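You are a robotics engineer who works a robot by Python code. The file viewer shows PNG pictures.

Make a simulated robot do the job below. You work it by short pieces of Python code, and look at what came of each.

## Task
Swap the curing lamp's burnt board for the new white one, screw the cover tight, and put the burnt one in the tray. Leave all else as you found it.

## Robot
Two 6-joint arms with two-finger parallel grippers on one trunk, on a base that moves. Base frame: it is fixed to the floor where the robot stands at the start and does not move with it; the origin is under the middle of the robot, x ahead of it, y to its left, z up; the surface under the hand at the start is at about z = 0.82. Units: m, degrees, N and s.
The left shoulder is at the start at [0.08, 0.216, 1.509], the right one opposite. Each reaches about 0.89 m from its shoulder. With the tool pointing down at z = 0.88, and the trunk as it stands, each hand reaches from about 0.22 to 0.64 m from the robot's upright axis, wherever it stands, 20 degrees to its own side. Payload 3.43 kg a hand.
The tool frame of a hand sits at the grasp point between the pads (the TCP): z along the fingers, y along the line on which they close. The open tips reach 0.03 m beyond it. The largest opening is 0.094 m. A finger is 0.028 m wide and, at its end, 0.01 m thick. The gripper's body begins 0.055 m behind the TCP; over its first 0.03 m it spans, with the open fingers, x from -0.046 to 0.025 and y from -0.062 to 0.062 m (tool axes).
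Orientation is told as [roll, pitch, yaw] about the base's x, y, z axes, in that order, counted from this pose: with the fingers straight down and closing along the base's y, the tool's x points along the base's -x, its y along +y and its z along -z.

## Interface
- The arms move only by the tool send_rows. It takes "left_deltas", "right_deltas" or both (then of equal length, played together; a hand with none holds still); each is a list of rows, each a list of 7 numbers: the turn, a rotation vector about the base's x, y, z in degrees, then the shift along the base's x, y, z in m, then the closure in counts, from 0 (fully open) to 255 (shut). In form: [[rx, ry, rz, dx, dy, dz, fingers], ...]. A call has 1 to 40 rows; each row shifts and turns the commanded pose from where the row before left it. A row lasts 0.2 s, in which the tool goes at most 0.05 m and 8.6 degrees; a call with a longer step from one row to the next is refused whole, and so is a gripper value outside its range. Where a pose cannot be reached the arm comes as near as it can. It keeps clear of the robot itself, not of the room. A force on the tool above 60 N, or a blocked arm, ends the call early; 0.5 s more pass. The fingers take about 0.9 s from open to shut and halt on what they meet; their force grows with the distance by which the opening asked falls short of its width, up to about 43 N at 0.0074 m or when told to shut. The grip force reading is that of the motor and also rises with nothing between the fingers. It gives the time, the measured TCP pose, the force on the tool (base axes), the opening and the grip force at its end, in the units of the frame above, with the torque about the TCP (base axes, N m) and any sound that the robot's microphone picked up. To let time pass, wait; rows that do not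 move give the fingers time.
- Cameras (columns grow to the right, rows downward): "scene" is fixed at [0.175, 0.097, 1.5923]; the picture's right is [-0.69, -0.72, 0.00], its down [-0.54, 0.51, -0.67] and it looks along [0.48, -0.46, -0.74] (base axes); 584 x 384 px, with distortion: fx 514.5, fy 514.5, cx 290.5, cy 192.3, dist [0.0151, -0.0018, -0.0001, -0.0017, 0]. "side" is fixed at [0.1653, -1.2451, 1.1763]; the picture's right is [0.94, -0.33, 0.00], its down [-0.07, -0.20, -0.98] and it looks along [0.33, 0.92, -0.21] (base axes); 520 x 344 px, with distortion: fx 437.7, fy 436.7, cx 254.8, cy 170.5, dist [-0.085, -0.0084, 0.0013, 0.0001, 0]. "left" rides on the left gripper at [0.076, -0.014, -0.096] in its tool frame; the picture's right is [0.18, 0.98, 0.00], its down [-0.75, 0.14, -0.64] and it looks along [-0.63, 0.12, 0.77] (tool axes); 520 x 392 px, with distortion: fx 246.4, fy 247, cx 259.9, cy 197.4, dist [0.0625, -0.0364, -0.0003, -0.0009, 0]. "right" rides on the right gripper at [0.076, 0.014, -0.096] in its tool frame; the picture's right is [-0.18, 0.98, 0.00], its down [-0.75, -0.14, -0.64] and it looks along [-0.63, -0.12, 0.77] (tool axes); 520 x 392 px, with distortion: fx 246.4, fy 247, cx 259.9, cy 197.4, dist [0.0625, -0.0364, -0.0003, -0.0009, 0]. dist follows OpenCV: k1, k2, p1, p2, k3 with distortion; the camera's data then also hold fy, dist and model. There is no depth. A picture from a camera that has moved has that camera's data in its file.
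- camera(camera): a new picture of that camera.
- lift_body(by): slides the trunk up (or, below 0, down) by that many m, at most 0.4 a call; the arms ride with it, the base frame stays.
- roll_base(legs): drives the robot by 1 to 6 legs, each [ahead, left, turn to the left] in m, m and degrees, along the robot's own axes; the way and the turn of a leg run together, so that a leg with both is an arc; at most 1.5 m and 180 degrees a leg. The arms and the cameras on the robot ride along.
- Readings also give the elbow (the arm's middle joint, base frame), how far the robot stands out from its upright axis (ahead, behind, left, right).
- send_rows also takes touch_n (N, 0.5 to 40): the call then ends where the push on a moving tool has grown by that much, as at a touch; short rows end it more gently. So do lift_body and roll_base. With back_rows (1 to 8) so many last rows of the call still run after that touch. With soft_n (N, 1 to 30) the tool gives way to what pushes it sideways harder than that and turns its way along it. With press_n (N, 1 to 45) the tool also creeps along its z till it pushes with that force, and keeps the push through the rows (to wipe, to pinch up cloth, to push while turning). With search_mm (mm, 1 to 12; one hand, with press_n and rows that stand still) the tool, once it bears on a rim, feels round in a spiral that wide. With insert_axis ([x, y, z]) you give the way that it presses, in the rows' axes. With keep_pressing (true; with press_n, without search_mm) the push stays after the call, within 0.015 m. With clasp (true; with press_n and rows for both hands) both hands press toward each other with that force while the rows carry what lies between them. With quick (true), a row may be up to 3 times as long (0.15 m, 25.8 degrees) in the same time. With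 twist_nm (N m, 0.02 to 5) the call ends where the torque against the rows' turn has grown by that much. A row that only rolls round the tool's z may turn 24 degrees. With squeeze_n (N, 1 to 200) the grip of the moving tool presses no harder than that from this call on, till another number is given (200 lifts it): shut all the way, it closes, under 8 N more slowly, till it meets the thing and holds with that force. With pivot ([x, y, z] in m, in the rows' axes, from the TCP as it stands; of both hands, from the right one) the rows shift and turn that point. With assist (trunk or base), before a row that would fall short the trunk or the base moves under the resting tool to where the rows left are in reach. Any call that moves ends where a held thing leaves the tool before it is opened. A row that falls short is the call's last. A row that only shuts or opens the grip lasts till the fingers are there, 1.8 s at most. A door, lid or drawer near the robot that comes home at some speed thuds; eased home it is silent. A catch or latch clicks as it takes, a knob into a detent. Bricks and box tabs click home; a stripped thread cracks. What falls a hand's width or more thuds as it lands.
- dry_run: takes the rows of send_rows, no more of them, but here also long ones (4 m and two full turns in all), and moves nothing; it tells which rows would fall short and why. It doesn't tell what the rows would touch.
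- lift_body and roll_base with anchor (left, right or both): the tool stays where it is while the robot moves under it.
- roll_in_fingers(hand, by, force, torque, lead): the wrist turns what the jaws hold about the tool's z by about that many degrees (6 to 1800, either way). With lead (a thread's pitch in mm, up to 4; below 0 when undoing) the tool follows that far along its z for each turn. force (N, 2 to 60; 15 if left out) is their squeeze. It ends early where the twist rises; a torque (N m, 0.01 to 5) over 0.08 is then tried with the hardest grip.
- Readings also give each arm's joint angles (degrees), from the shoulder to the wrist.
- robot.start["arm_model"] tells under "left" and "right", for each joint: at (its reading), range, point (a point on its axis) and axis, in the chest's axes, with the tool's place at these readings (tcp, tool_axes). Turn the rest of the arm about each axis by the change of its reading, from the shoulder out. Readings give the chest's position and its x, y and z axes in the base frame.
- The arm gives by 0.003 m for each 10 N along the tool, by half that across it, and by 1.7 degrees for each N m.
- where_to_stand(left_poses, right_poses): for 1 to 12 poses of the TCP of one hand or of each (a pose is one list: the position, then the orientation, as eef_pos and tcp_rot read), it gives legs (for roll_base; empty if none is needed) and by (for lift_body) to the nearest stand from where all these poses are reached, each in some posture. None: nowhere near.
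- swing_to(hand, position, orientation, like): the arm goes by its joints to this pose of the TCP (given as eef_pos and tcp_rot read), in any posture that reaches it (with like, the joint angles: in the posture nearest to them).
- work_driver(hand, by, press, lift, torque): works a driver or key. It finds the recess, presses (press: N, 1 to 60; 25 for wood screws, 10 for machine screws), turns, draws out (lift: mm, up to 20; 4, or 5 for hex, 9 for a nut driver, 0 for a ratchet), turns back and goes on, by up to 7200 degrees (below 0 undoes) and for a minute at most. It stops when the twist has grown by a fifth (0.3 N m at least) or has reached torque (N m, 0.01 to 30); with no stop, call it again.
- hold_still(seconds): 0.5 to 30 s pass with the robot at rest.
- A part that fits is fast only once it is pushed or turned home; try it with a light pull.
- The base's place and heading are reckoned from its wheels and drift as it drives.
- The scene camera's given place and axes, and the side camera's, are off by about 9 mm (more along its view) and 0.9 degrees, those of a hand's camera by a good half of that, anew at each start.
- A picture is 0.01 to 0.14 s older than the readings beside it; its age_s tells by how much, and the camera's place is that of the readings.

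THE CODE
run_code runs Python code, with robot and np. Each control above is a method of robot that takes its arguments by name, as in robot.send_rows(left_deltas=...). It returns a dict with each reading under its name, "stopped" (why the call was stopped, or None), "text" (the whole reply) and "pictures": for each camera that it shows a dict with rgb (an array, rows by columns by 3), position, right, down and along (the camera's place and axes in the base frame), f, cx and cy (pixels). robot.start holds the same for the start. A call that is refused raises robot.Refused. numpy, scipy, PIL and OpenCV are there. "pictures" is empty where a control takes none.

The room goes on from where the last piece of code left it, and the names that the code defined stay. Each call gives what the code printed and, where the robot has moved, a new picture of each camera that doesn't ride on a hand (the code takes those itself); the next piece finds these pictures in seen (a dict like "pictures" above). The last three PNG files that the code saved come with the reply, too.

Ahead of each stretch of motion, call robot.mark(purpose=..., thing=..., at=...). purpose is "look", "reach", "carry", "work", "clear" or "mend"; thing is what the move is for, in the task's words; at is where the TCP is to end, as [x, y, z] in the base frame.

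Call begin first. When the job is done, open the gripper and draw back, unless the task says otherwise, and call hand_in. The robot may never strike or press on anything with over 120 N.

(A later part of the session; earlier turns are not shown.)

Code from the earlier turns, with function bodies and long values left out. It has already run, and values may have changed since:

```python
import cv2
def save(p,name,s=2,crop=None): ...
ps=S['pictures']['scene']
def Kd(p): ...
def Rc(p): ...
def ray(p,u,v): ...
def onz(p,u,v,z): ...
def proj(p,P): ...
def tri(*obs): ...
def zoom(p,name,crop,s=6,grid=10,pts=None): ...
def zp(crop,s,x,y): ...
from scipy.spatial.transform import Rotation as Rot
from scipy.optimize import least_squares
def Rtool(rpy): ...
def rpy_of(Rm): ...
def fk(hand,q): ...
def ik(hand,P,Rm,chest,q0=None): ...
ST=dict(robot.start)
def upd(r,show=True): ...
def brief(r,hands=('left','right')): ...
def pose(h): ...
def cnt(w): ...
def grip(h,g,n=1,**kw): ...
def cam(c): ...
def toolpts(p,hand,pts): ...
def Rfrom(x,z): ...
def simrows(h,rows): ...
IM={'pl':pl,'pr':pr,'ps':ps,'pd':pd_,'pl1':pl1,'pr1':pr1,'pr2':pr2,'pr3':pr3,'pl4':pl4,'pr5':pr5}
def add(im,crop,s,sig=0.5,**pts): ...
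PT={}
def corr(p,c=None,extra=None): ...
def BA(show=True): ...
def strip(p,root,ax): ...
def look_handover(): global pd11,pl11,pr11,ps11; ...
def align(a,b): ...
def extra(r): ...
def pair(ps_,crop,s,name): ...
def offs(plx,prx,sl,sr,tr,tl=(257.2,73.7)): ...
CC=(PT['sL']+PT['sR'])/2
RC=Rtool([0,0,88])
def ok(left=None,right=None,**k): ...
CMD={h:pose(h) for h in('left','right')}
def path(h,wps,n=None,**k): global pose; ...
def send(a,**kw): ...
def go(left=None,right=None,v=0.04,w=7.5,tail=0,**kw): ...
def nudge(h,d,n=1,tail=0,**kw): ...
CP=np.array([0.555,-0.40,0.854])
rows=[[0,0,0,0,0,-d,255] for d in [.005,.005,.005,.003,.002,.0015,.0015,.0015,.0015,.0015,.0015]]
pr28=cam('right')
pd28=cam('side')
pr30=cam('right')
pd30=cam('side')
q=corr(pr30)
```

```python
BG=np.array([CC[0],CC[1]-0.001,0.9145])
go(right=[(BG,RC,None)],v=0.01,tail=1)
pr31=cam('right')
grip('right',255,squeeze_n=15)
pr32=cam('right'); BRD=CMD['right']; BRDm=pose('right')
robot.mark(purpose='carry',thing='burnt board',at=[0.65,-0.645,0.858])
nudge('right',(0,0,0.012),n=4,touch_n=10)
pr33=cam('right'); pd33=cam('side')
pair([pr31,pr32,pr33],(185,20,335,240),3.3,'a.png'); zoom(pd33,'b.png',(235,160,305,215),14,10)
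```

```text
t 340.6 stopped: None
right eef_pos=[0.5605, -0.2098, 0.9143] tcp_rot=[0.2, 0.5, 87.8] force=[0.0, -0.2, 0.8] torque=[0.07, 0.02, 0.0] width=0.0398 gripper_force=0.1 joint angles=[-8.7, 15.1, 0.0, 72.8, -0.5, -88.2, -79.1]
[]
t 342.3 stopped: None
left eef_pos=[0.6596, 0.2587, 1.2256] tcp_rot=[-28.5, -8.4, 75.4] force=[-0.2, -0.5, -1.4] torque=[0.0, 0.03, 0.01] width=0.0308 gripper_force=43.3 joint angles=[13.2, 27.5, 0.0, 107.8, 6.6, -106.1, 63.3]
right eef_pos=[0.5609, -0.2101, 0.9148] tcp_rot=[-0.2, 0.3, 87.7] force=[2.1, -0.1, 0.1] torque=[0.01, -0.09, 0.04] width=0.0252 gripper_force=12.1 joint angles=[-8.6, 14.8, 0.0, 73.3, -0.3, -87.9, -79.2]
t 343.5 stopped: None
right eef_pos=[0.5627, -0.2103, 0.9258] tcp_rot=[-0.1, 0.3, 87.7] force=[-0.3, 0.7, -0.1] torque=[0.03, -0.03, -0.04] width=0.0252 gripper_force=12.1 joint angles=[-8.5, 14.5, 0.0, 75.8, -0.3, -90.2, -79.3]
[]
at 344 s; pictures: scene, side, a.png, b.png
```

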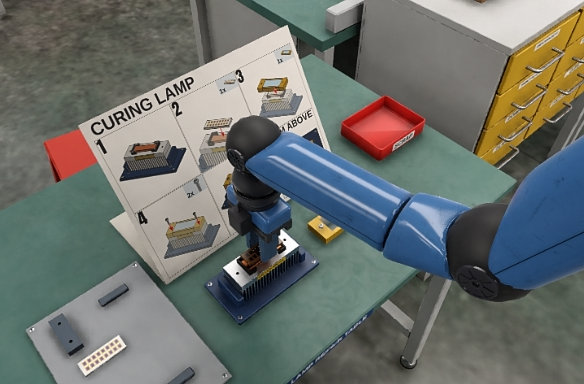

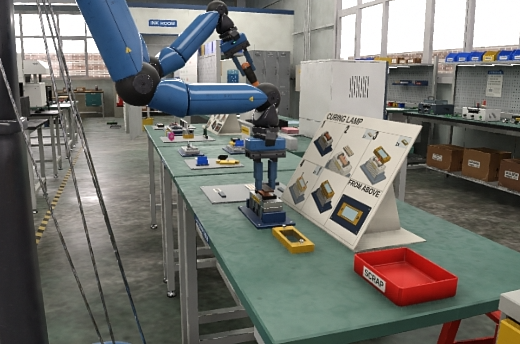

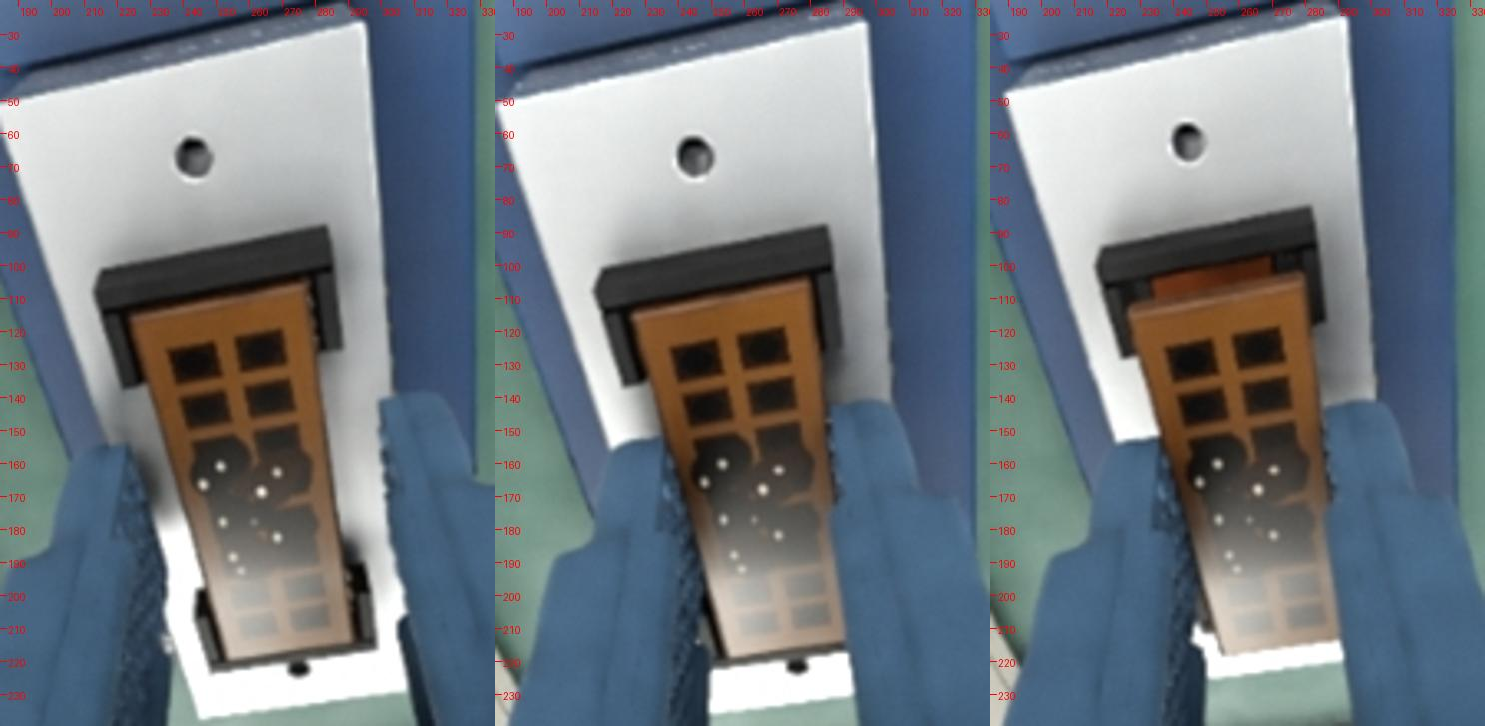

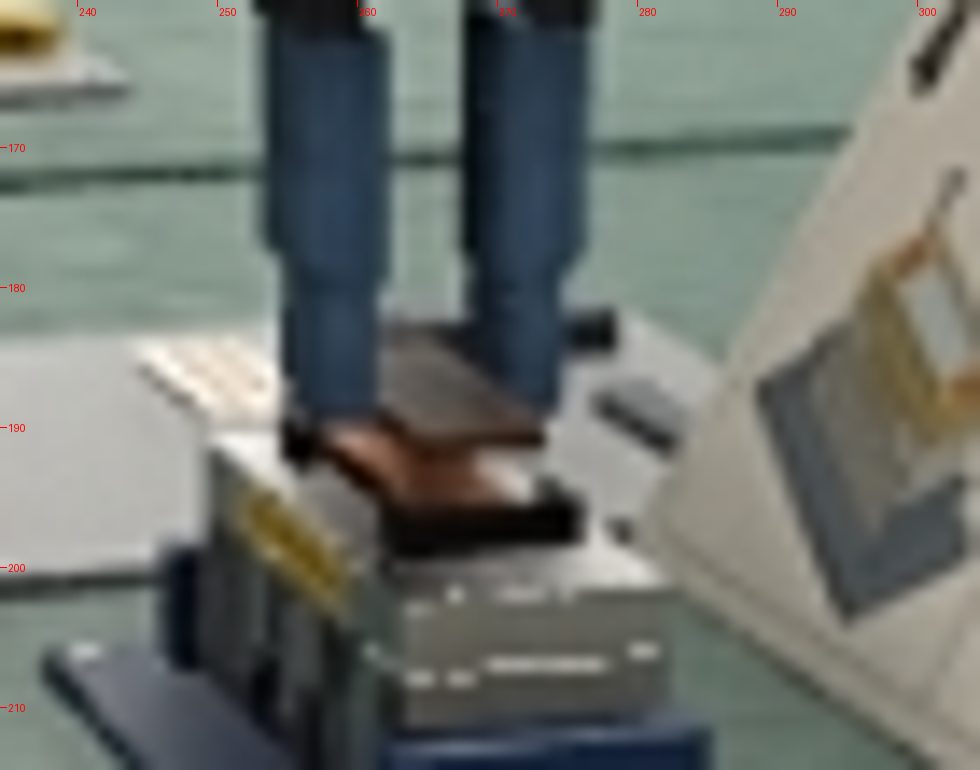

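```python
RT=Rot.from_euler('y',-8,degrees=True).as_matrix()@RC
q=corr(ps); print([onz(q,*zp((330,85),6,*xy),0.853).round(3) for xy in[(70,222),(335,63),(572,205),(308,390)]])
TP=np.array([0.648,-0.637,0.858])
print(ik('right',TP,RT,np.array(ST['chest position'])-[0,0,.18]),ik('right',np.array([.6194,.066,.856]),RC,np.array(ST['chest position'])-[0,0,.18]))
wr=[(BG+[0,-0.005,0.04],None,None),((0.60,-0.48,1.04),None,None),((TP[0],TP[1],1.07),RT,None)]
if ok(right=wr,v=0.035):
    r=go(right=wr,v=0.035)
    if not r['stopped']:
        r=upd(robot.lift_body(by=-0.18),False); brief(r); extra(r)
        for h in CMD: CMD[h]=(CMD[h][0]-[0,0,.18],CMD[h][1])
    pr34=cam('right'); ps34=cam('scene')
    zoom(pr34,'a.png',(60,0,460,300),2.5,20,proj(corr(pr34),[[TP[0]+.004+a,TP[1]+b,.824] for a in(-.03,.03) for b in(-.035,.035)])); zoom(ps34,'b.png',(195,210,330,330),8,10)
```

```text
[array([ 0.723, -0.585,  0.853]), array([ 0.716, -0.729,  0.853]), array([ 0.602, -0.726,  0.853]), array([ 0.606, -0.579,  0.853])]
(array([  36. ,   50.3,    0. ,   34.8,    4.8,  -78.7, -124.7]), 0.0) (array([-34.4,  46. ,   0. ,  43.1,   0. , -89.1, -53.6]), 0.0)
every row is in reach
t 347.0 stopped: None
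right eef_pos=[0.6487, -0.6346, 1.0704] tcp_rot=[-7.8, 0.2, 87.8] force=[0.0, 0.4, -1.1] torque=[-0.03, -0.02, -0.03] width=0.0252 gripper_force=11.7 joint angles=[35.7, 48.6, 0.0, 44.0, 4.1, -86.0, -123.5]
[]
t 349.8 stopped: None
left eef_pos=[0.6603, 0.2592, 1.0471] tcp_rot=[-28.7, -8.5, 75.3] force=[0.6, -0.4, -0.7] torque=[0.01, 0.02, 0.03] width=0.0308 gripper_force=42.8 joint angles=[13.2, 27.5, 0.0, 107.7, 6.6, -106.1, 63.4]
right eef_pos=[0.6481, -0.6364, 0.8905] tcp_rot=[-7.8, 0.3, 87.8] force=[0.4, -0.2, -0.7] torque=[-0.02, 0.0, 0.02] width=0.0252 gripper_force=12.0 joint angles=[35.6, 48.4, 0.0, 44.4, 4.1, -86.1, -123.4]
[]
at 350 s; pictures: scene, side, a.png, b.png
```

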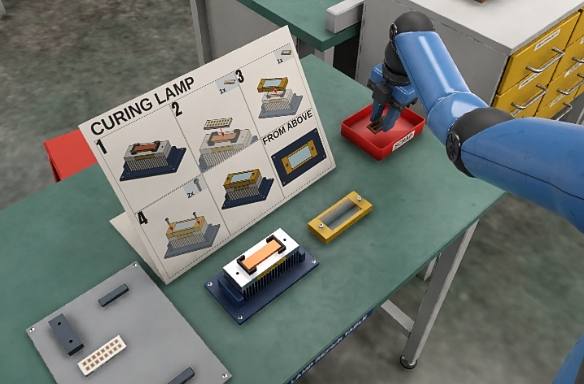

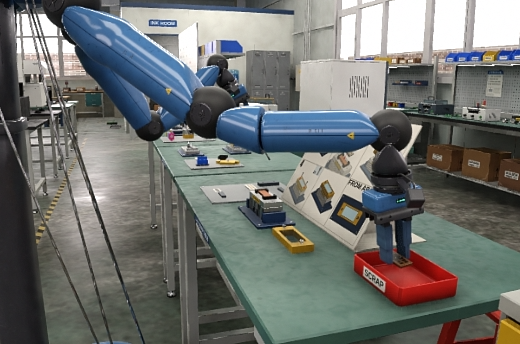

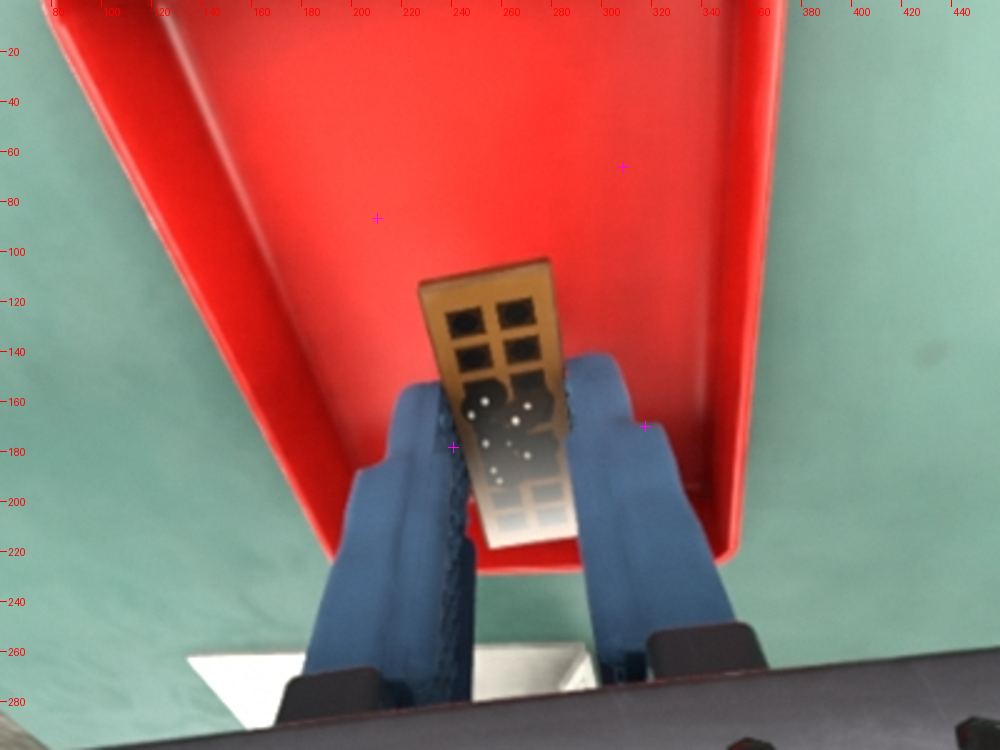

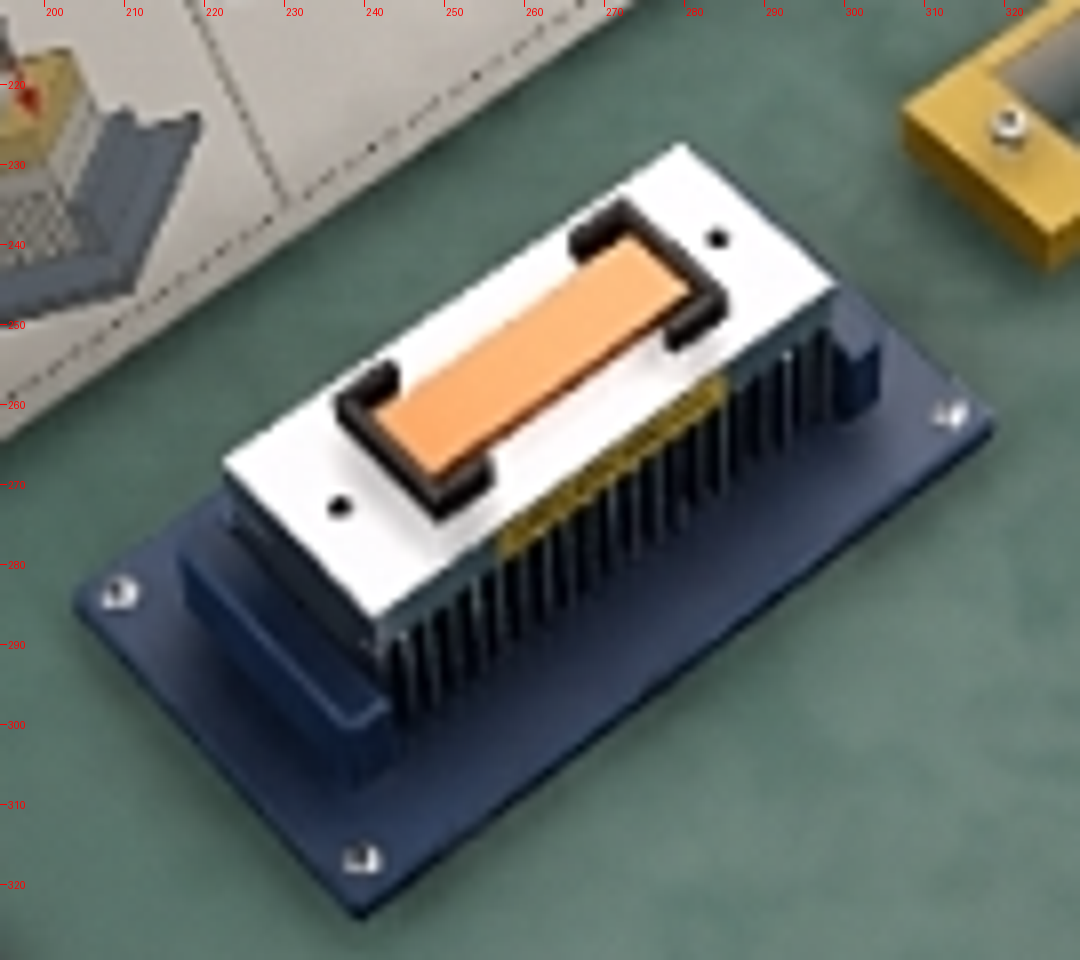

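```python
rows=[[0,0,0,0,0,-d,255] for d in [.005,.005,.005,.005,.004,.003,.002,.002,.002,.002]]
r=send({'right_deltas':rows},touch_n=3)
robot.mark(purpose='clear',thing='burnt board',at=[0.64,-0.63,0.91])
grip('right',cnt(0.04))
pr35=cam('right'); zoom(pr35,'a.png',(60,0,460,300),2.5,20)
NB=np.mean([PT[k] for k in('lFL','lFR','lNL','lNR')],0); a=PT['lFL']+PT['lNL']-PT['lFR']-PT['lNR']; print(NB,np.degrees(np.arctan2(a[1],a[0])))
P_=CMD['right'][0]
wr=[(P_+[-0.005,0,0.055],None,None),((0.61,-0.52,0.955),None,None),((0.60,-0.10,0.955),Rot.from_euler('y',-3,degrees=True).as_matrix()@RC,None),((NB[0],NB[1]-0.001,0.882),Rtool([0,0,88.5]),None)]
for P,Rm,q,e in simrows('right',path('right',wr))[::2]: print(P.round(3),q,e)
ok(right=wr)
```

```text
t 352.0 stopped: None
right eef_pos=[0.6481, -0.6356, 0.8566] tcp_rot=[-7.8, 0.3, 87.8] force=[1.0, -1.0, 1.5] torque=[0.02, 0.04, 0.0] width=0.0252 gripper_force=12.0 joint angles=[35.6, 50.0, 0.0, 34.9, 4.2, -78.3, -124.0]
[]
t 352.8 stopped: None
left eef_pos=[0.6597, 0.2603, 1.0453] tcp_rot=[-28.7, -8.5, 75.3] force=[0.3, 0.3, -1.4] torque=[0.01, 0.01, -0.02] width=0.0308 gripper_force=42.5 joint angles=[13.2, 27.4, 0.0, 107.7, 6.6, -106.0, 63.3]
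right eef_pos=[0.6484, -0.6358, 0.858] tcp_rot=[-8.1, 0.1, 87.7] force=[0.5, 0.2, 5.5] torque=[-0.01, 0.08, 0.02] width=0.04 gripper_force=0.0 joint angles=[35.8, 50.1, 0.0, 35.0, 4.6, -78.3, -124.2]
[0.61942452 0.06658285 0.83232887] 88.7080544844127
[ 0.647 -0.636  0.875] [  35.8   48.8    0.    40.6    4.4  -82.7 -123.8] 0.0
[ 0.635 -0.605  0.923] [  34.1   42.     0.    62.2    4.2  -97.3 -121. ] 0.0
[ 0.617 -0.537  0.949] [  29.1   33.9    0.    81.6    3.7 -108.2 -115.4] 0.0
[ 0.609 -0.463  0.958] [  22.    28.9    0.    92.1    2.6 -113.9 -108.5] 0.0
[ 0.607 -0.387  0.958] [  13.4   25.     0.    98.     1.2 -115.  -100.5] 5.8
[ 0.605 -0.31   0.958] [   4.2   22.7    0.   101.1   -0.  -115.   -91.9] 11.6
[ 0.604 -0.234  0.958] [  -5.2   22.6    0.   100.9   -1.  -115.   -83. ] 14.4
[ 0.602 -0.157  0.958] [ -14.2   24.8    0.    97.5   -1.6 -115.   -74.3] 14.0
[ 0.603 -0.083  0.949] [ -22.2   29.8    0.    88.7   -1.6 -115.   -66.3] 4.0
[ 0.61  -0.013  0.92 ] [ -28.5   35.4    0.    74.    -1.1 -108.2  -59.9] 0.0
[0.618 0.051 0.892] [-33.4  43.2   0.   54.6  -0.6 -97.8 -54.9] 0.0
right hand would fall short: row 9, 10, 11, 12, 13, 14 (row 9: joint 5 at its end (1 is at the shoulder); short by 0.029 m and 1.0 degrees; another posture of the arm reaches the last pose; with assist the robot looks for a place from which the rows are in reach)
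at 353 s; pictures: scene, side, a.png
```

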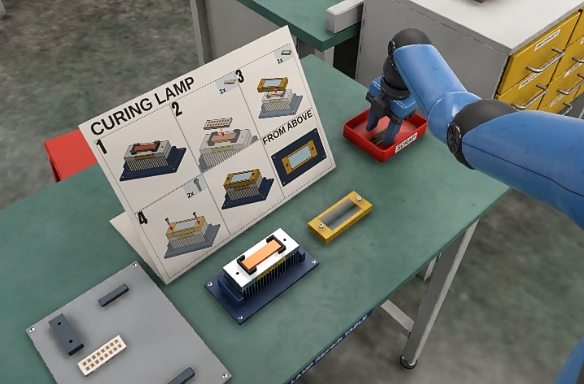

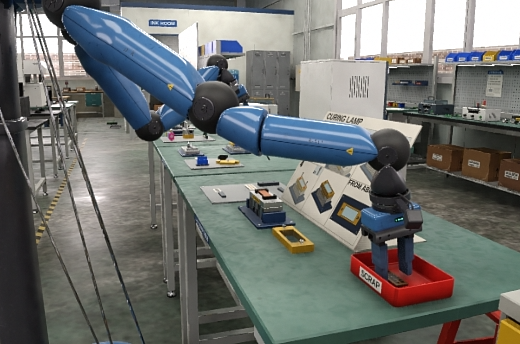

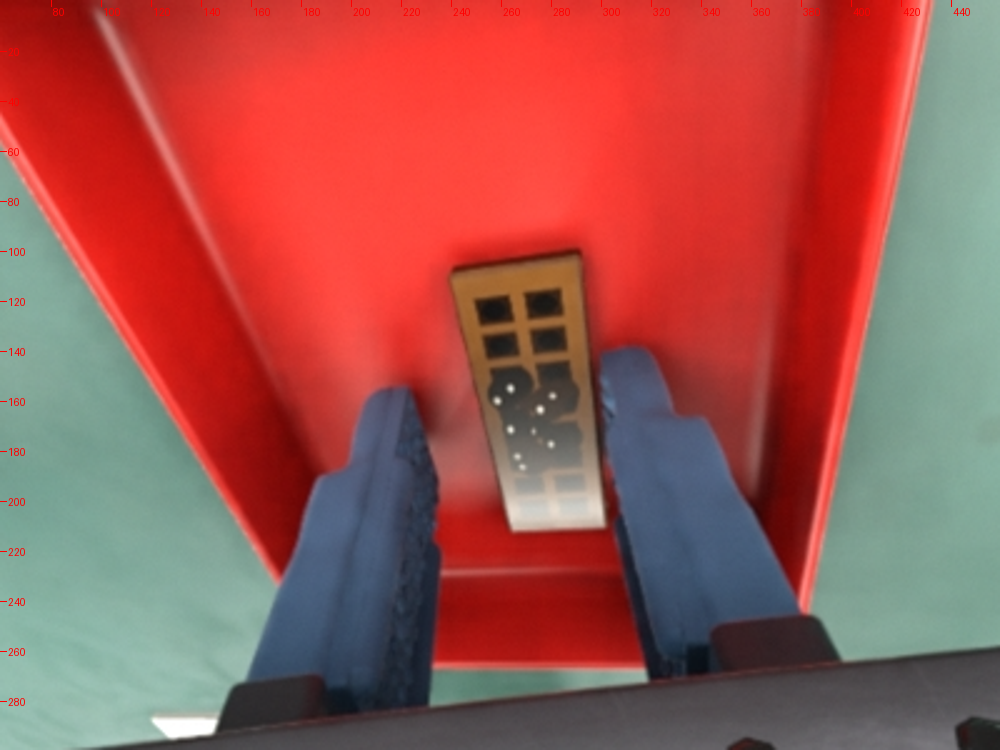

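```python
RN=Rtool([0,0,88.6])
wr=[(P_+[-0.003,0,0.055],None,None),((0.615,-0.52,0.94),None,None),((0.615,-0.11,0.94),RT,None),((NB[0],NB[1]-0.001,0.88),RN,None)]
if ok(right=wr):
    robot.mark(purpose='reach',thing='new white board',at=[round(NB[0],4),round(NB[1]-.001,4),0.857])
    go(right=wr)
    pr36=cam('right'); pd36=cam('side'); ps36=cam('scene')
    zoom(pr36,'a.png',(170,20,350,240),5,10,proj(corr(pr36),[PT[k] for k in('lFL','lFR','lNL','lNR')])); zoom(pd36,'b.png',(215,150,285,205),14,10)
```

```text
every row is in reach
t 357.5 stopped: None
right eef_pos=[0.6186, 0.0671, 0.8797] tcp_rot=[0.3, 0.5, 88.5] force=[0.4, 0.1, 0.6] torque=[0.0, 0.01, 0.0] width=0.0406 gripper_force=0.1 joint angles=[-34.6, 46.0, 0.0, 47.3, -0.2, -93.7, -53.8]
[]
at 357 s; pictures: scene, side, a.png, b.png
```

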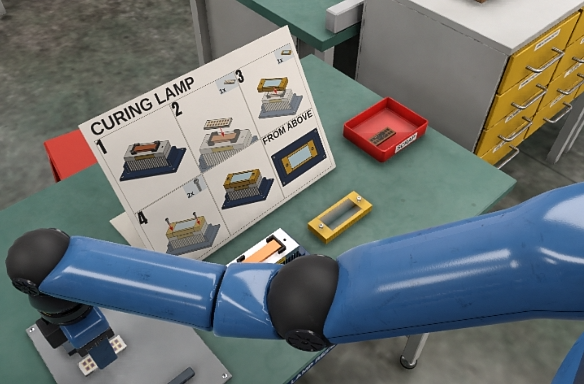

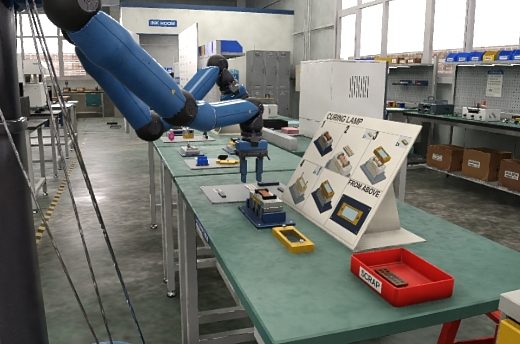

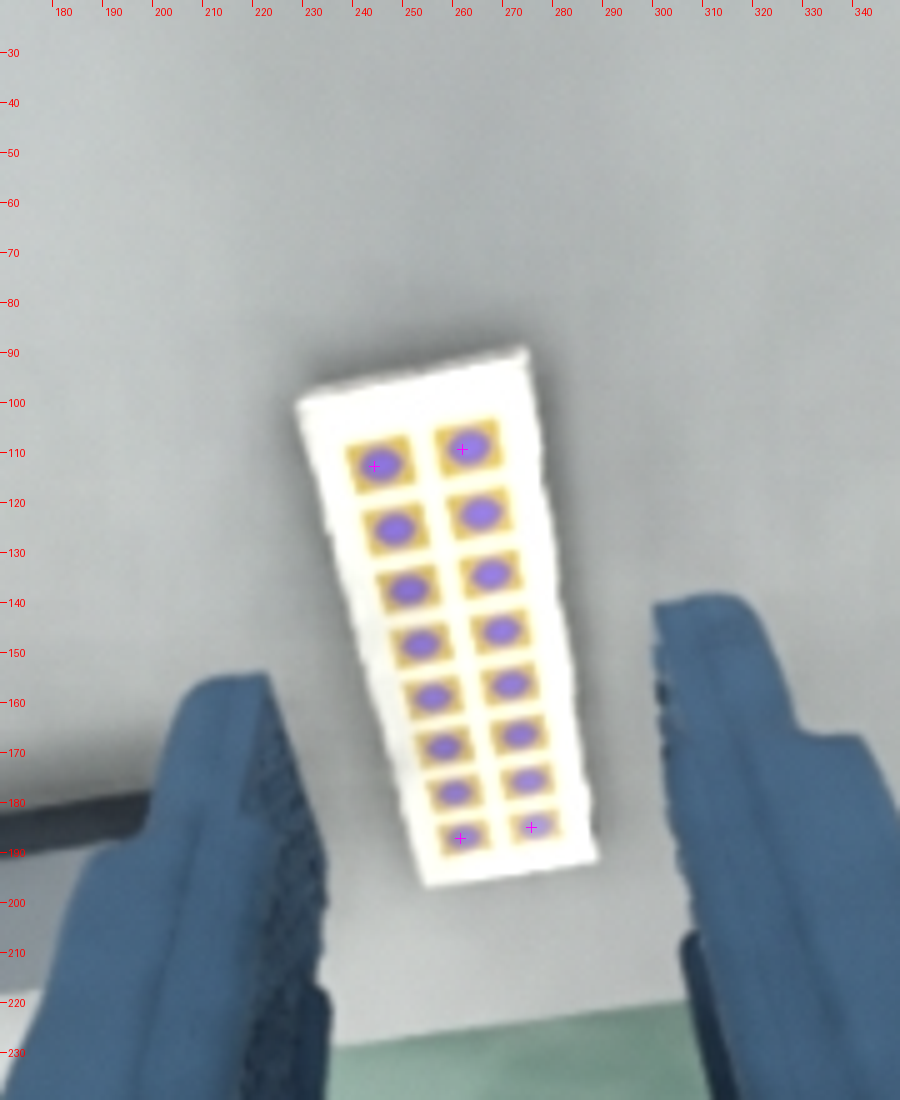

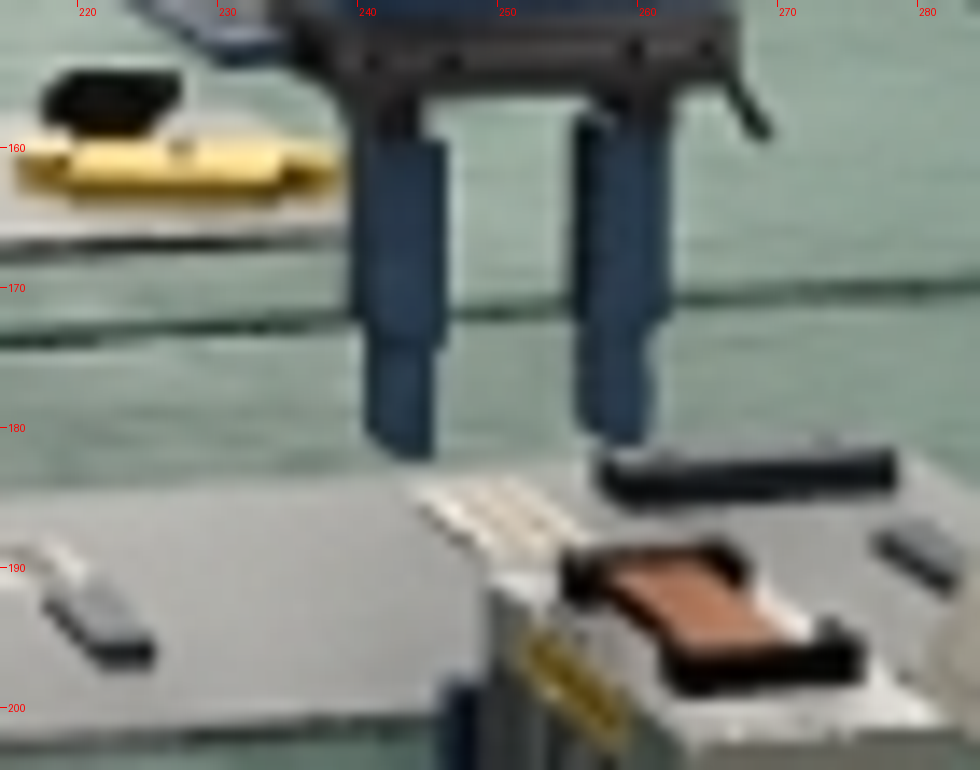

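```python
g=cnt(0.035)
rows=[[0,0,0,-0.0001,-0.0002,-d,g] for d in [.005,.005,.005,.004,.002,.0015,.001]]
r=send({'right_deltas':rows+[[0,0,0,0,0,0,g]]*2},touch_n=3)
pr37=cam('right')
pair([pr31,pr37],(185,60,335,240),4,'a.png')
```

```text
t 359.4 stopped: None
right eef_pos=[0.6185, 0.0656, 0.8566] tcp_rot=[0.3, 0.5, 88.5] force=[-0.6, -0.7, -0.1] torque=[-0.03, 0.01, -0.03] width=0.0342 gripper_force=0.0 joint angles=[-34.5, 46.6, 0.0, 41.9, -0.2, -89.0, -53.9]
[]
at 359 s; pictures: scene, side, a.png
```

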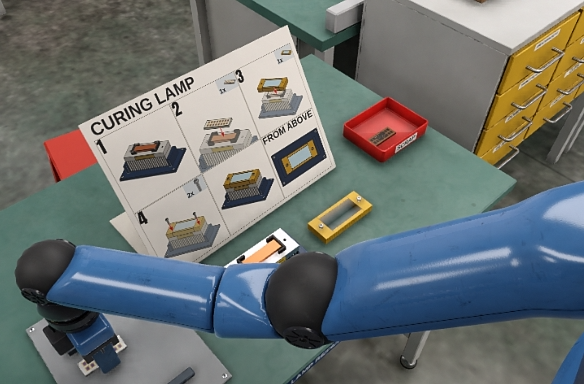

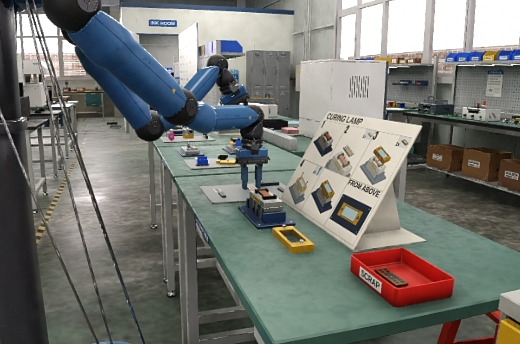

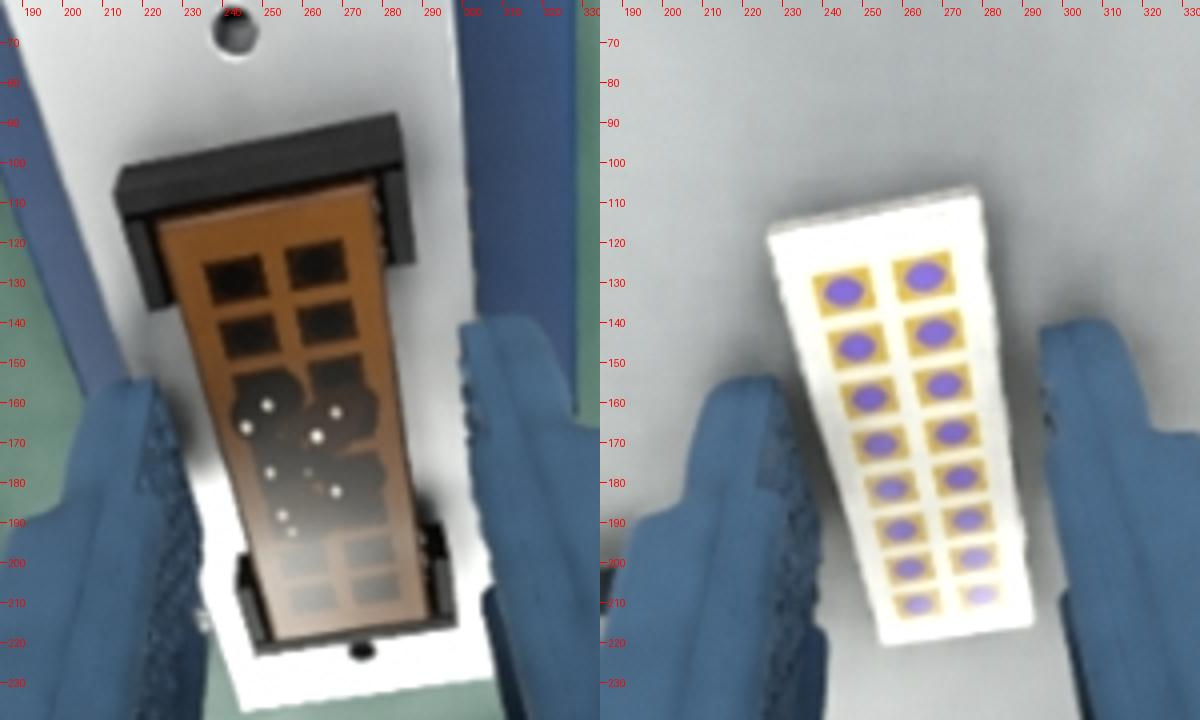

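```python
r=grip('right',255,squeeze_n=15)
pr38=cam('right')
if 0.0235<r['right_width']<0.027:
    robot.mark(purpose='carry',thing='new white board',at=BRD[0].round(4).tolist())
    r=upd(robot.lift_body(by=0.18),False); brief(r); extra(r); print(r['chest position'])
    for h in CMD: CMD[h]=(CMD[h][0]+[0,0,.18],CMD[h][1])
    if not r['stopped']:
        go(right=[(BRD[0]+[0.003,0.015,0.05],RC,None),(BRD[0]+[0,-0.0015,0.012],RC,None)],v=0.035,tail=1)
pr39=cam('right'); pd39=cam('side')
pair([pr33,pr39],(185,20,335,240),4.5,'a.png'); zoom(pd39,'b.png',(235,160,305,215),14,10)
```

```text
t 360.7 stopped: None
left eef_pos=[0.6602, 0.26, 1.0451] tcp_rot=[-28.7, -8.5, 75.3] force=[0.8, 0.3, -0.8] torque=[0.01, 0.02, -0.02] width=0.0308 gripper_force=42.4 joint angles=[13.2, 27.5, 0.0, 107.7, 6.6, -106.0, 63.3]
right eef_pos=[0.6188, 0.0656, 0.8559] tcp_rot=[0.1, 0.3, 88.4] force=[-0.4, -0.1, -0.1] torque=[0.01, 0.05, 0.0] width=0.0253 gripper_force=11.7 joint angles=[-34.4, 46.2, 0.0, 42.8, -0.1, -89.1, -54.0]
t 363.4 stopped: None
left eef_pos=[0.6608, 0.2596, 1.225] tcp_rot=[-28.5, -8.5, 75.4] force=[-0.5, -0.3, -1.2] torque=[0.03, 0.06, 0.0] width=0.0308 gripper_force=43.2 joint angles=[13.2, 27.5, 0.0, 107.7, 6.6, -106.0, 63.3]
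right eef_pos=[0.6183, 0.0656, 1.0366] tcp_rot=[0.1, 0.3, 88.4] force=[0.4, 0.7, 0.1] torque=[0.0, 0.02, 0.04] width=0.0253 gripper_force=13.0 joint angles=[-34.4, 46.4, 0.0, 42.4, -0.1, -88.9, -54.0]
[]
[0.041, -0.0592, 1.5073]
t 366.1 stopped: None
right eef_pos=[0.562, -0.2103, 0.9256] tcp_rot=[0.4, 0.4, 88.1] force=[0.0, 0.5, 0.3] torque=[-0.01, -0.05, 0.0] width=0.0253 gripper_force=13.1 joint angles=[-8.4, 15.2, 0.0, 74.9, -0.3, -90.6, -79.5]
[]
at 366 s; pictures: scene, side, a.png, b.png
```

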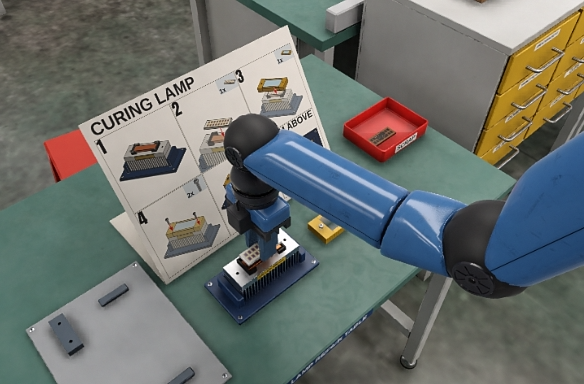

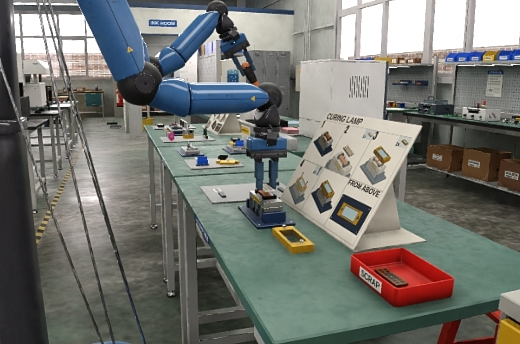

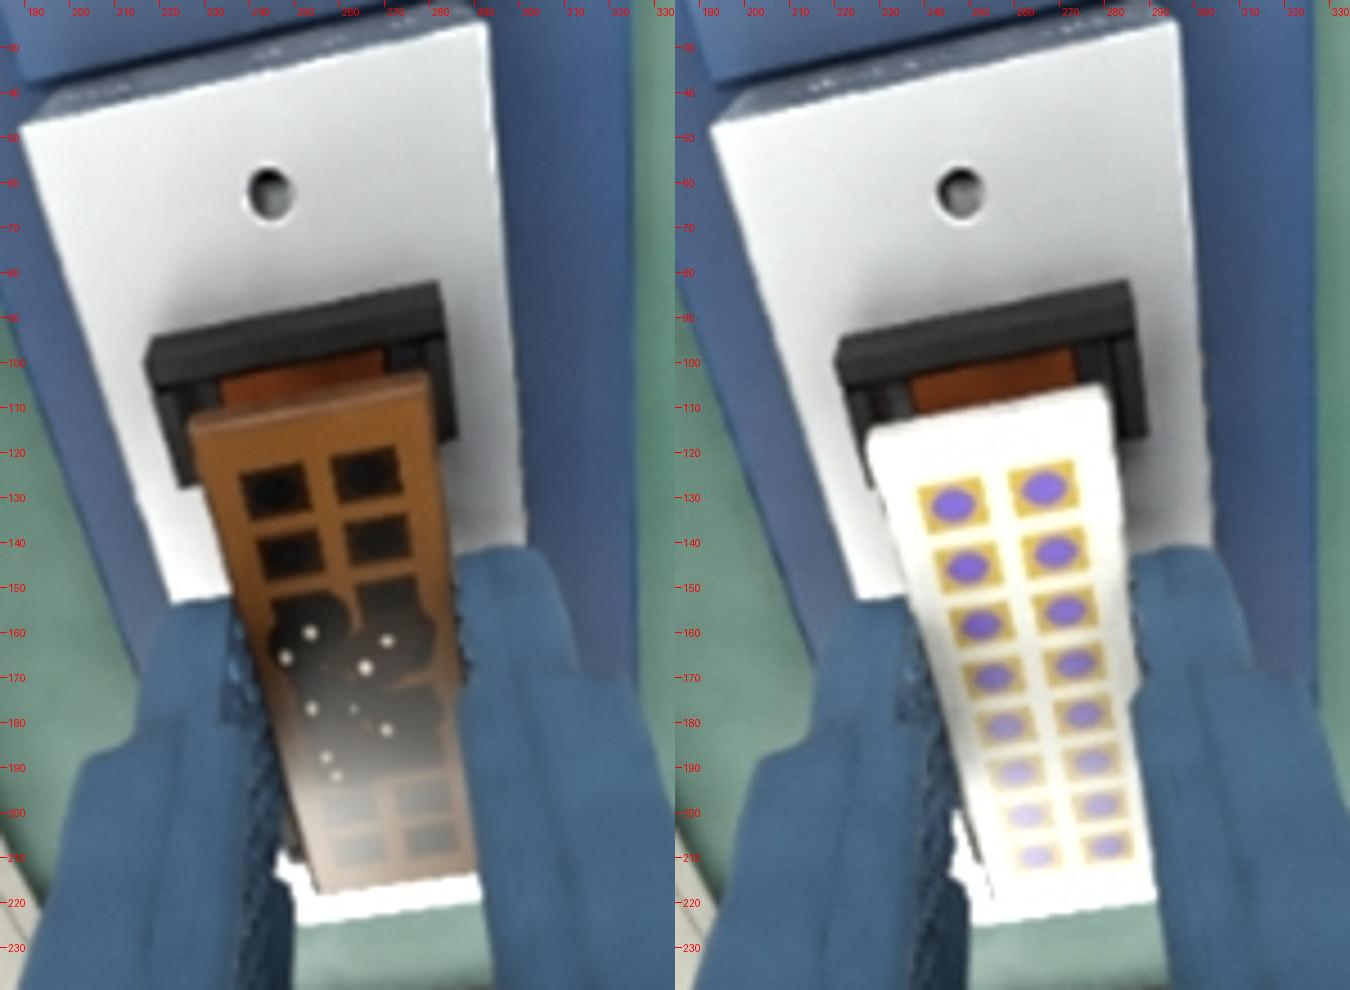

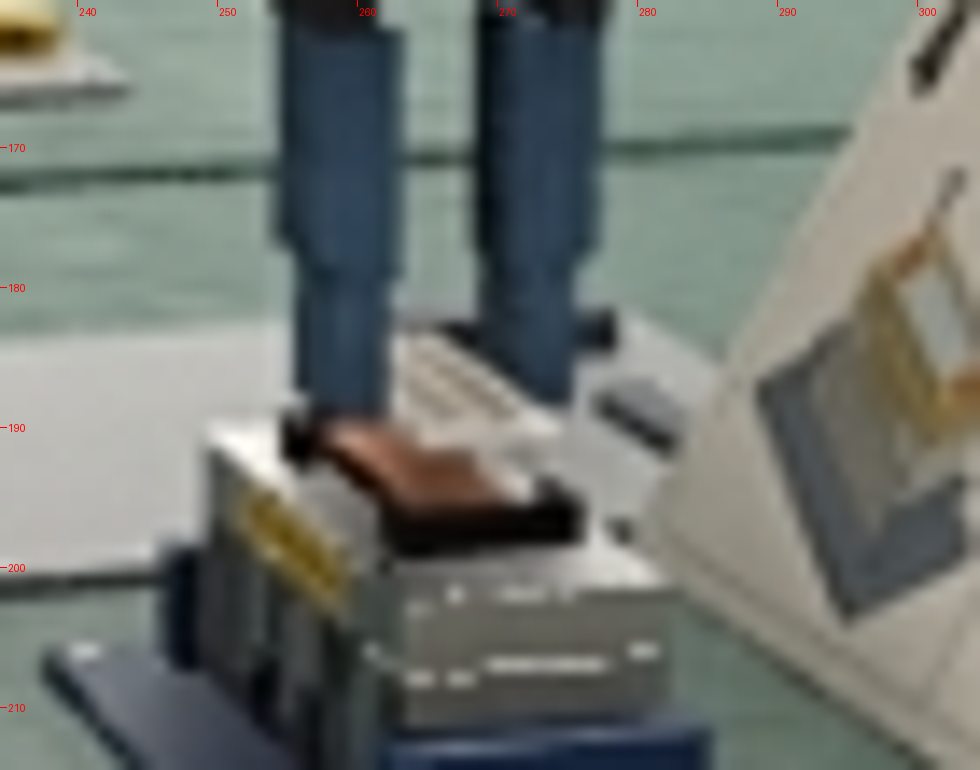

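```python
def ortho(p,z,c,R2,ext=(0.035,0.07),res=0.0001,q=None):
    q=corr(p) if q is None else q
    a,b=np.meshgrid(np.arange(-ext[0],ext[0],res),np.arange(-ext[1],ext[1],res))
    P=np.array([c[0],c[1],z])+a[...,None]*R2[0]+b[...,None]*R2[1]
    cc=(P-q['position'])@Rc(q); x=cc[...,0]/cc[...,2]; y=cc[...,1]/cc[...,2]; k1,k2,p1,p2,_=q['dist']; r2=x*x+y*y; s=1+k1*r2+k2*r2*r2
    u=q['f']*(x*s+2*p1*x*y+p2*(r2+2*x*x))+q['cx']; v=q['fy']*(y*s+p1*(r2+2*y*y)+2*p2*x*y)+q['cy']
    return cv2.remap(np.asarray(p['rgb']).astype(np.uint8),u.astype(np.float32),v.astype(np.float32),cv2.INTER_CUBIC)
def track(a,b,uv,h=7,s=8):
    ga=cv2.cvtColor(np.asarray(a['rgb']).astype(np.uint8),cv2.COLOR_RGB2GRAY).astype(np.float32); gb=cv2.cvtColor(np.asarray(b['rgb']).astype(np.uint8),cv2.COLOR_RGB2GRAY).astype(np.float32)
    T=cv2.resize(cv2.getRectSubPix(ga,(2*h+1,2*h+1),tuple(map(float,uv))),None,fx=8,fy=8,interpolation=cv2.INTER_CUBIC)
    I=cv2.resize(cv2.getRectSubPix(gb,(2*(h+s)+1,2*(h+s)+1),tuple(map(float,uv))),None,fx=8,fy=8,interpolation=cv2.INTER_CUBIC)
    m=cv2.matchTemplate(I,T,cv2.TM_CCOEFF_NORMED); _,mx,_,l=cv2.minMaxLoc(m)
    return np.array(uv)+np.array(l)/8-s,mx
def fitcam(p,pts,uvs,sr=0.12):
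    def f(x): return np.r_[((proj(corr(p,None,x),pts)-uvs)/0.4).ravel(),x[:3]/.003,x[3:]/np.radians(sr)]
    s=least_squares(f,np.zeros(6),x_scale=1e-3); print('  cam shift',(s.x[:3]*1e3).round(2),np.degrees(s.x[3:]).round(2),'res',(s.fun[:-6]*.4).round(1)); return corr(p,None,s.x)
q30=corr(pr30,None,BA.E['pr30'])
ref=[onz(q30,*zp((170,20),5,*xy),0.880) for xy in[(375,177),(111,102),(248,333),(555,268),(383,985)]]
c_=(185,20)
u33=np.array([zp(c_,4.5,*xy) for xy in[(270,193),(21,128),(150,337),(439,280),(295,926)]])
u39=np.array([track(pr33,pr39,u,5)[0] for u in u33]); print(u39-u33)
u31=np.array([zp(c_,3.3,194,158),zp((185,60),4,120,168),zp((185,60),4,397,112),zp((185,60),4,242,712)])
q33=fitcam(pr33,ref,u33); q39=fitcam(pr39,ref,u39); q31=fitcam(pr31,[ref[0]]+ref[2:],u31)
LED=np.array([[.0051,-.0268,0],[-.0051,-.0268,0],[.0051,.0268,0],[-.0051,.0268,0]])
def fitboard(q,uv,z0):
    def f(x): return np.r_[((proj(q,x[:3]+Rot.from_euler('z',x[3]).apply(LED))-uv)/.4).ravel(),(x[2]-z0)/.0007]
    s=least_squares(f,np.r_[CC[:2],z0,0],x_scale=1e-3); print('board',s.x[:3].round(4),np.degrees(s.x[3]).round(2),(s.fun*.4).round(1)); return s.x
b31=fitboard(q31,np.array([zp((185,60),4,*xy) for xy in[(236,280),(317,264),(314,599),(375,589)]]),.891)
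b33=fitboard(q33,np.array([zp(c_,4.5,*xy) for xy in[(276,492),(367,474),(359,851),(429,840)]]),.9025)
b39=fitboard(q39,np.array([zp(c_,4.5,x-675,y) for x,y in[(954,505),(1044,488),(1037,857),(1107,846)]]),.902)
print((PT['hL']+PT['hR'])/2)
```

```text
[[ 3.375 -0.25 ]
 [ 3.375 -0.25 ]
 [ 3.25  -0.125]
 [ 3.5   -0.375]
 [ 0.     0.125]]
  cam shift [-0.16  0.41  0.59] [ 0.05 -0.01 -0.55] res [ 0.3  0.4  0.3 -0.3  0.7  0.4  0.5 -0.6 -2.7  0.2]
  cam shift [ 0.27 -1.02  0.68] [ 0.04 -0.01 -0.29] res [ 0.2  0.4  0.3 -0.4  0.3  0.3 -0.  -0.4 -1.3  0.2]
  cam shift [-0.52  0.15  0.23] [-0.    0.    0.06] res [-0.2  0.1  0.   0.   0.1 -0.1  0.2  0. ]
board [ 0.5621 -0.2098  0.8909] -2.06 [-0.1 -0.1  0.   0.2 -0.4 -0.1  0.4  0.1 -0.1]
board [ 0.5615 -0.2104  0.9031] -2.72 [-0.1 -0.1  0.1  0.3 -0.2 -0.3  0.2 -0.1  0.4]
board [ 0.5631 -0.2087  0.9024] -2.21 [-0.   0.   0.   0.1 -0.1 -0.2  0.1 -0.1  0.2]
[ 0.56214219 -0.20997837  0.88004915]
at 366 s; pictures: none, as the robot has not moved
```

```python
nudge('right',(-0.0014,-0.0012,-0.006),n=2,tail=1)
uNew=np.array([zp(c_,4.5,x-675,y) for x,y in[(954,505),(1044,488),(1037,857),(1107,846)]])
def board_now(p,z0):
    u=np.array([track(pr39,p,x,5)[0] for x in u39[:4]]); q=fitcam(p,ref[:4],u)
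    ub=np.array([track(pr39,p,x,4,3)[0] for x in uNew]); print('slip px',(ub-uNew).round(1).tolist())
    return fitboard(q,ub,z0)
pr40=cam('right'); b=board_now(pr40,.8964)
zoom(pr40,'a.png',(185,20,335,240),4.5,10)
```

```text
t 366.7 stopped: None
right eef_pos=[0.5606, -0.2131, 0.9211] tcp_rot=[0.4, 0.4, 88.1] force=[-0.2, 0.1, -0.6] torque=[-0.01, -0.03, 0.01] width=0.0253 gripper_force=13.0 joint angles=[-8.3, 14.8, 0.0, 74.5, -0.3, -89.7, -79.6]
[]
  cam shift [ 0.8  -0.2   1.22] [ 0.    0.   -0.04] res [-0.1  0.5  0.  -0.6  0.2  0.1 -0.1 -0.1]
slip px [[0.0, 0.0], [0.0, 0.0], [-0.1, 0.0], [-0.2, 0.0]]
board [ 0.5602 -0.2104  0.897 ] -2.09 [ 0.   0.1  0.   0.2 -0.2 -0.3  0.2 -0.1  0.3]
at 367 s; pictures: scene, side, a.png
```

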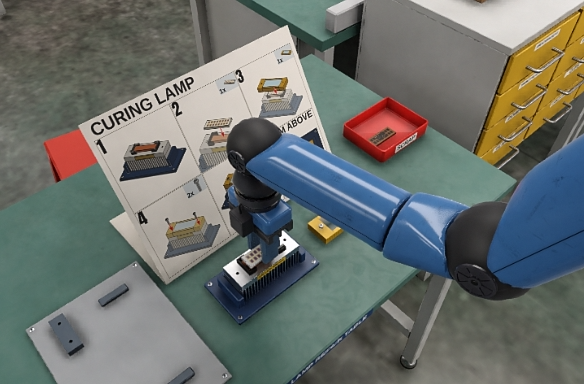

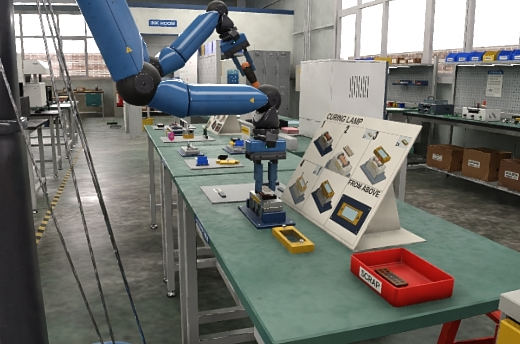

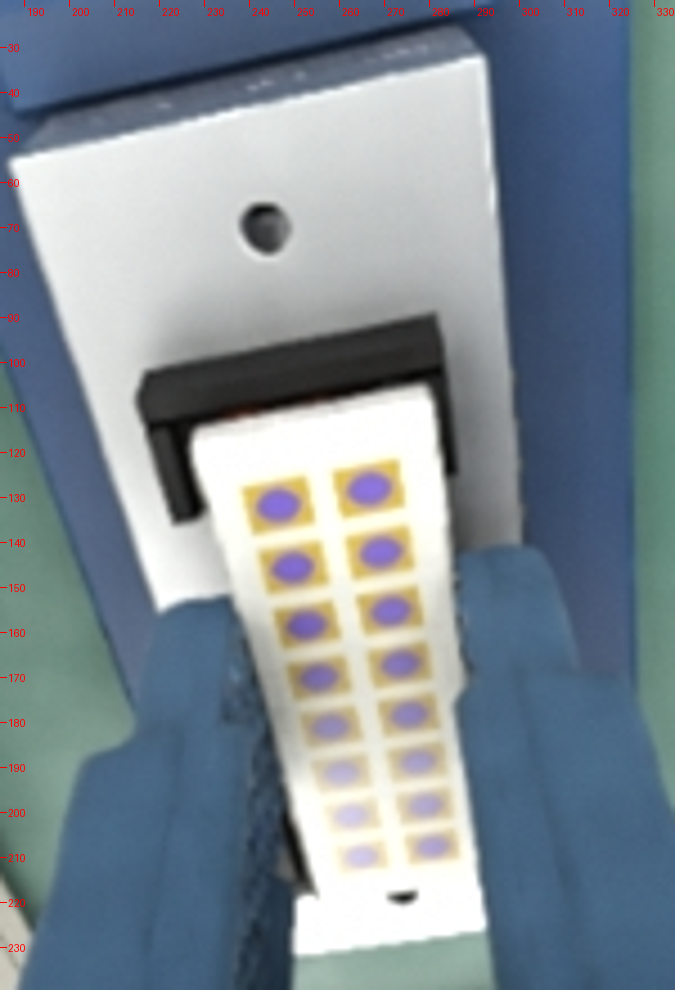

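```python
nudge('right',(0.0013,0.0003,-0.002),n=2,tail=1)
pr41=cam('right'); b=board_now(pr41,.895)
zoom(pr41,'a.png',(185,20,335,240),4.5,10)
```

```text
t 367.4 stopped: None
right eef_pos=[0.5625, -0.2128, 0.9182] tcp_rot=[0.4, 0.4, 88.1] force=[-0.7, 0.3, -0.4] torque=[-0.03, -0.01, 0.02] width=0.0253 gripper_force=12.3 joint angles=[-8.3, 15.2, 0.0, 73.6, -0.3, -89.2, -79.6]
[]
  cam shift [ 1.57 -0.12 -0.53] [ 0.01 -0.   -0.05] res [-0.   0.5  0.1 -0.6  0.1  0.3 -0.2 -0.1]
slip px [[0.0, 0.0], [0.0, 0.0], [0.0, 0.0], [-0.1, 0.0]]
board [ 0.562  -0.2105  0.8952] -2.02 [-0.   0.   0.   0.1 -0.2 -0.2  0.2 -0.   0.1]
at 367 s; pictures: scene, side, a.png
```

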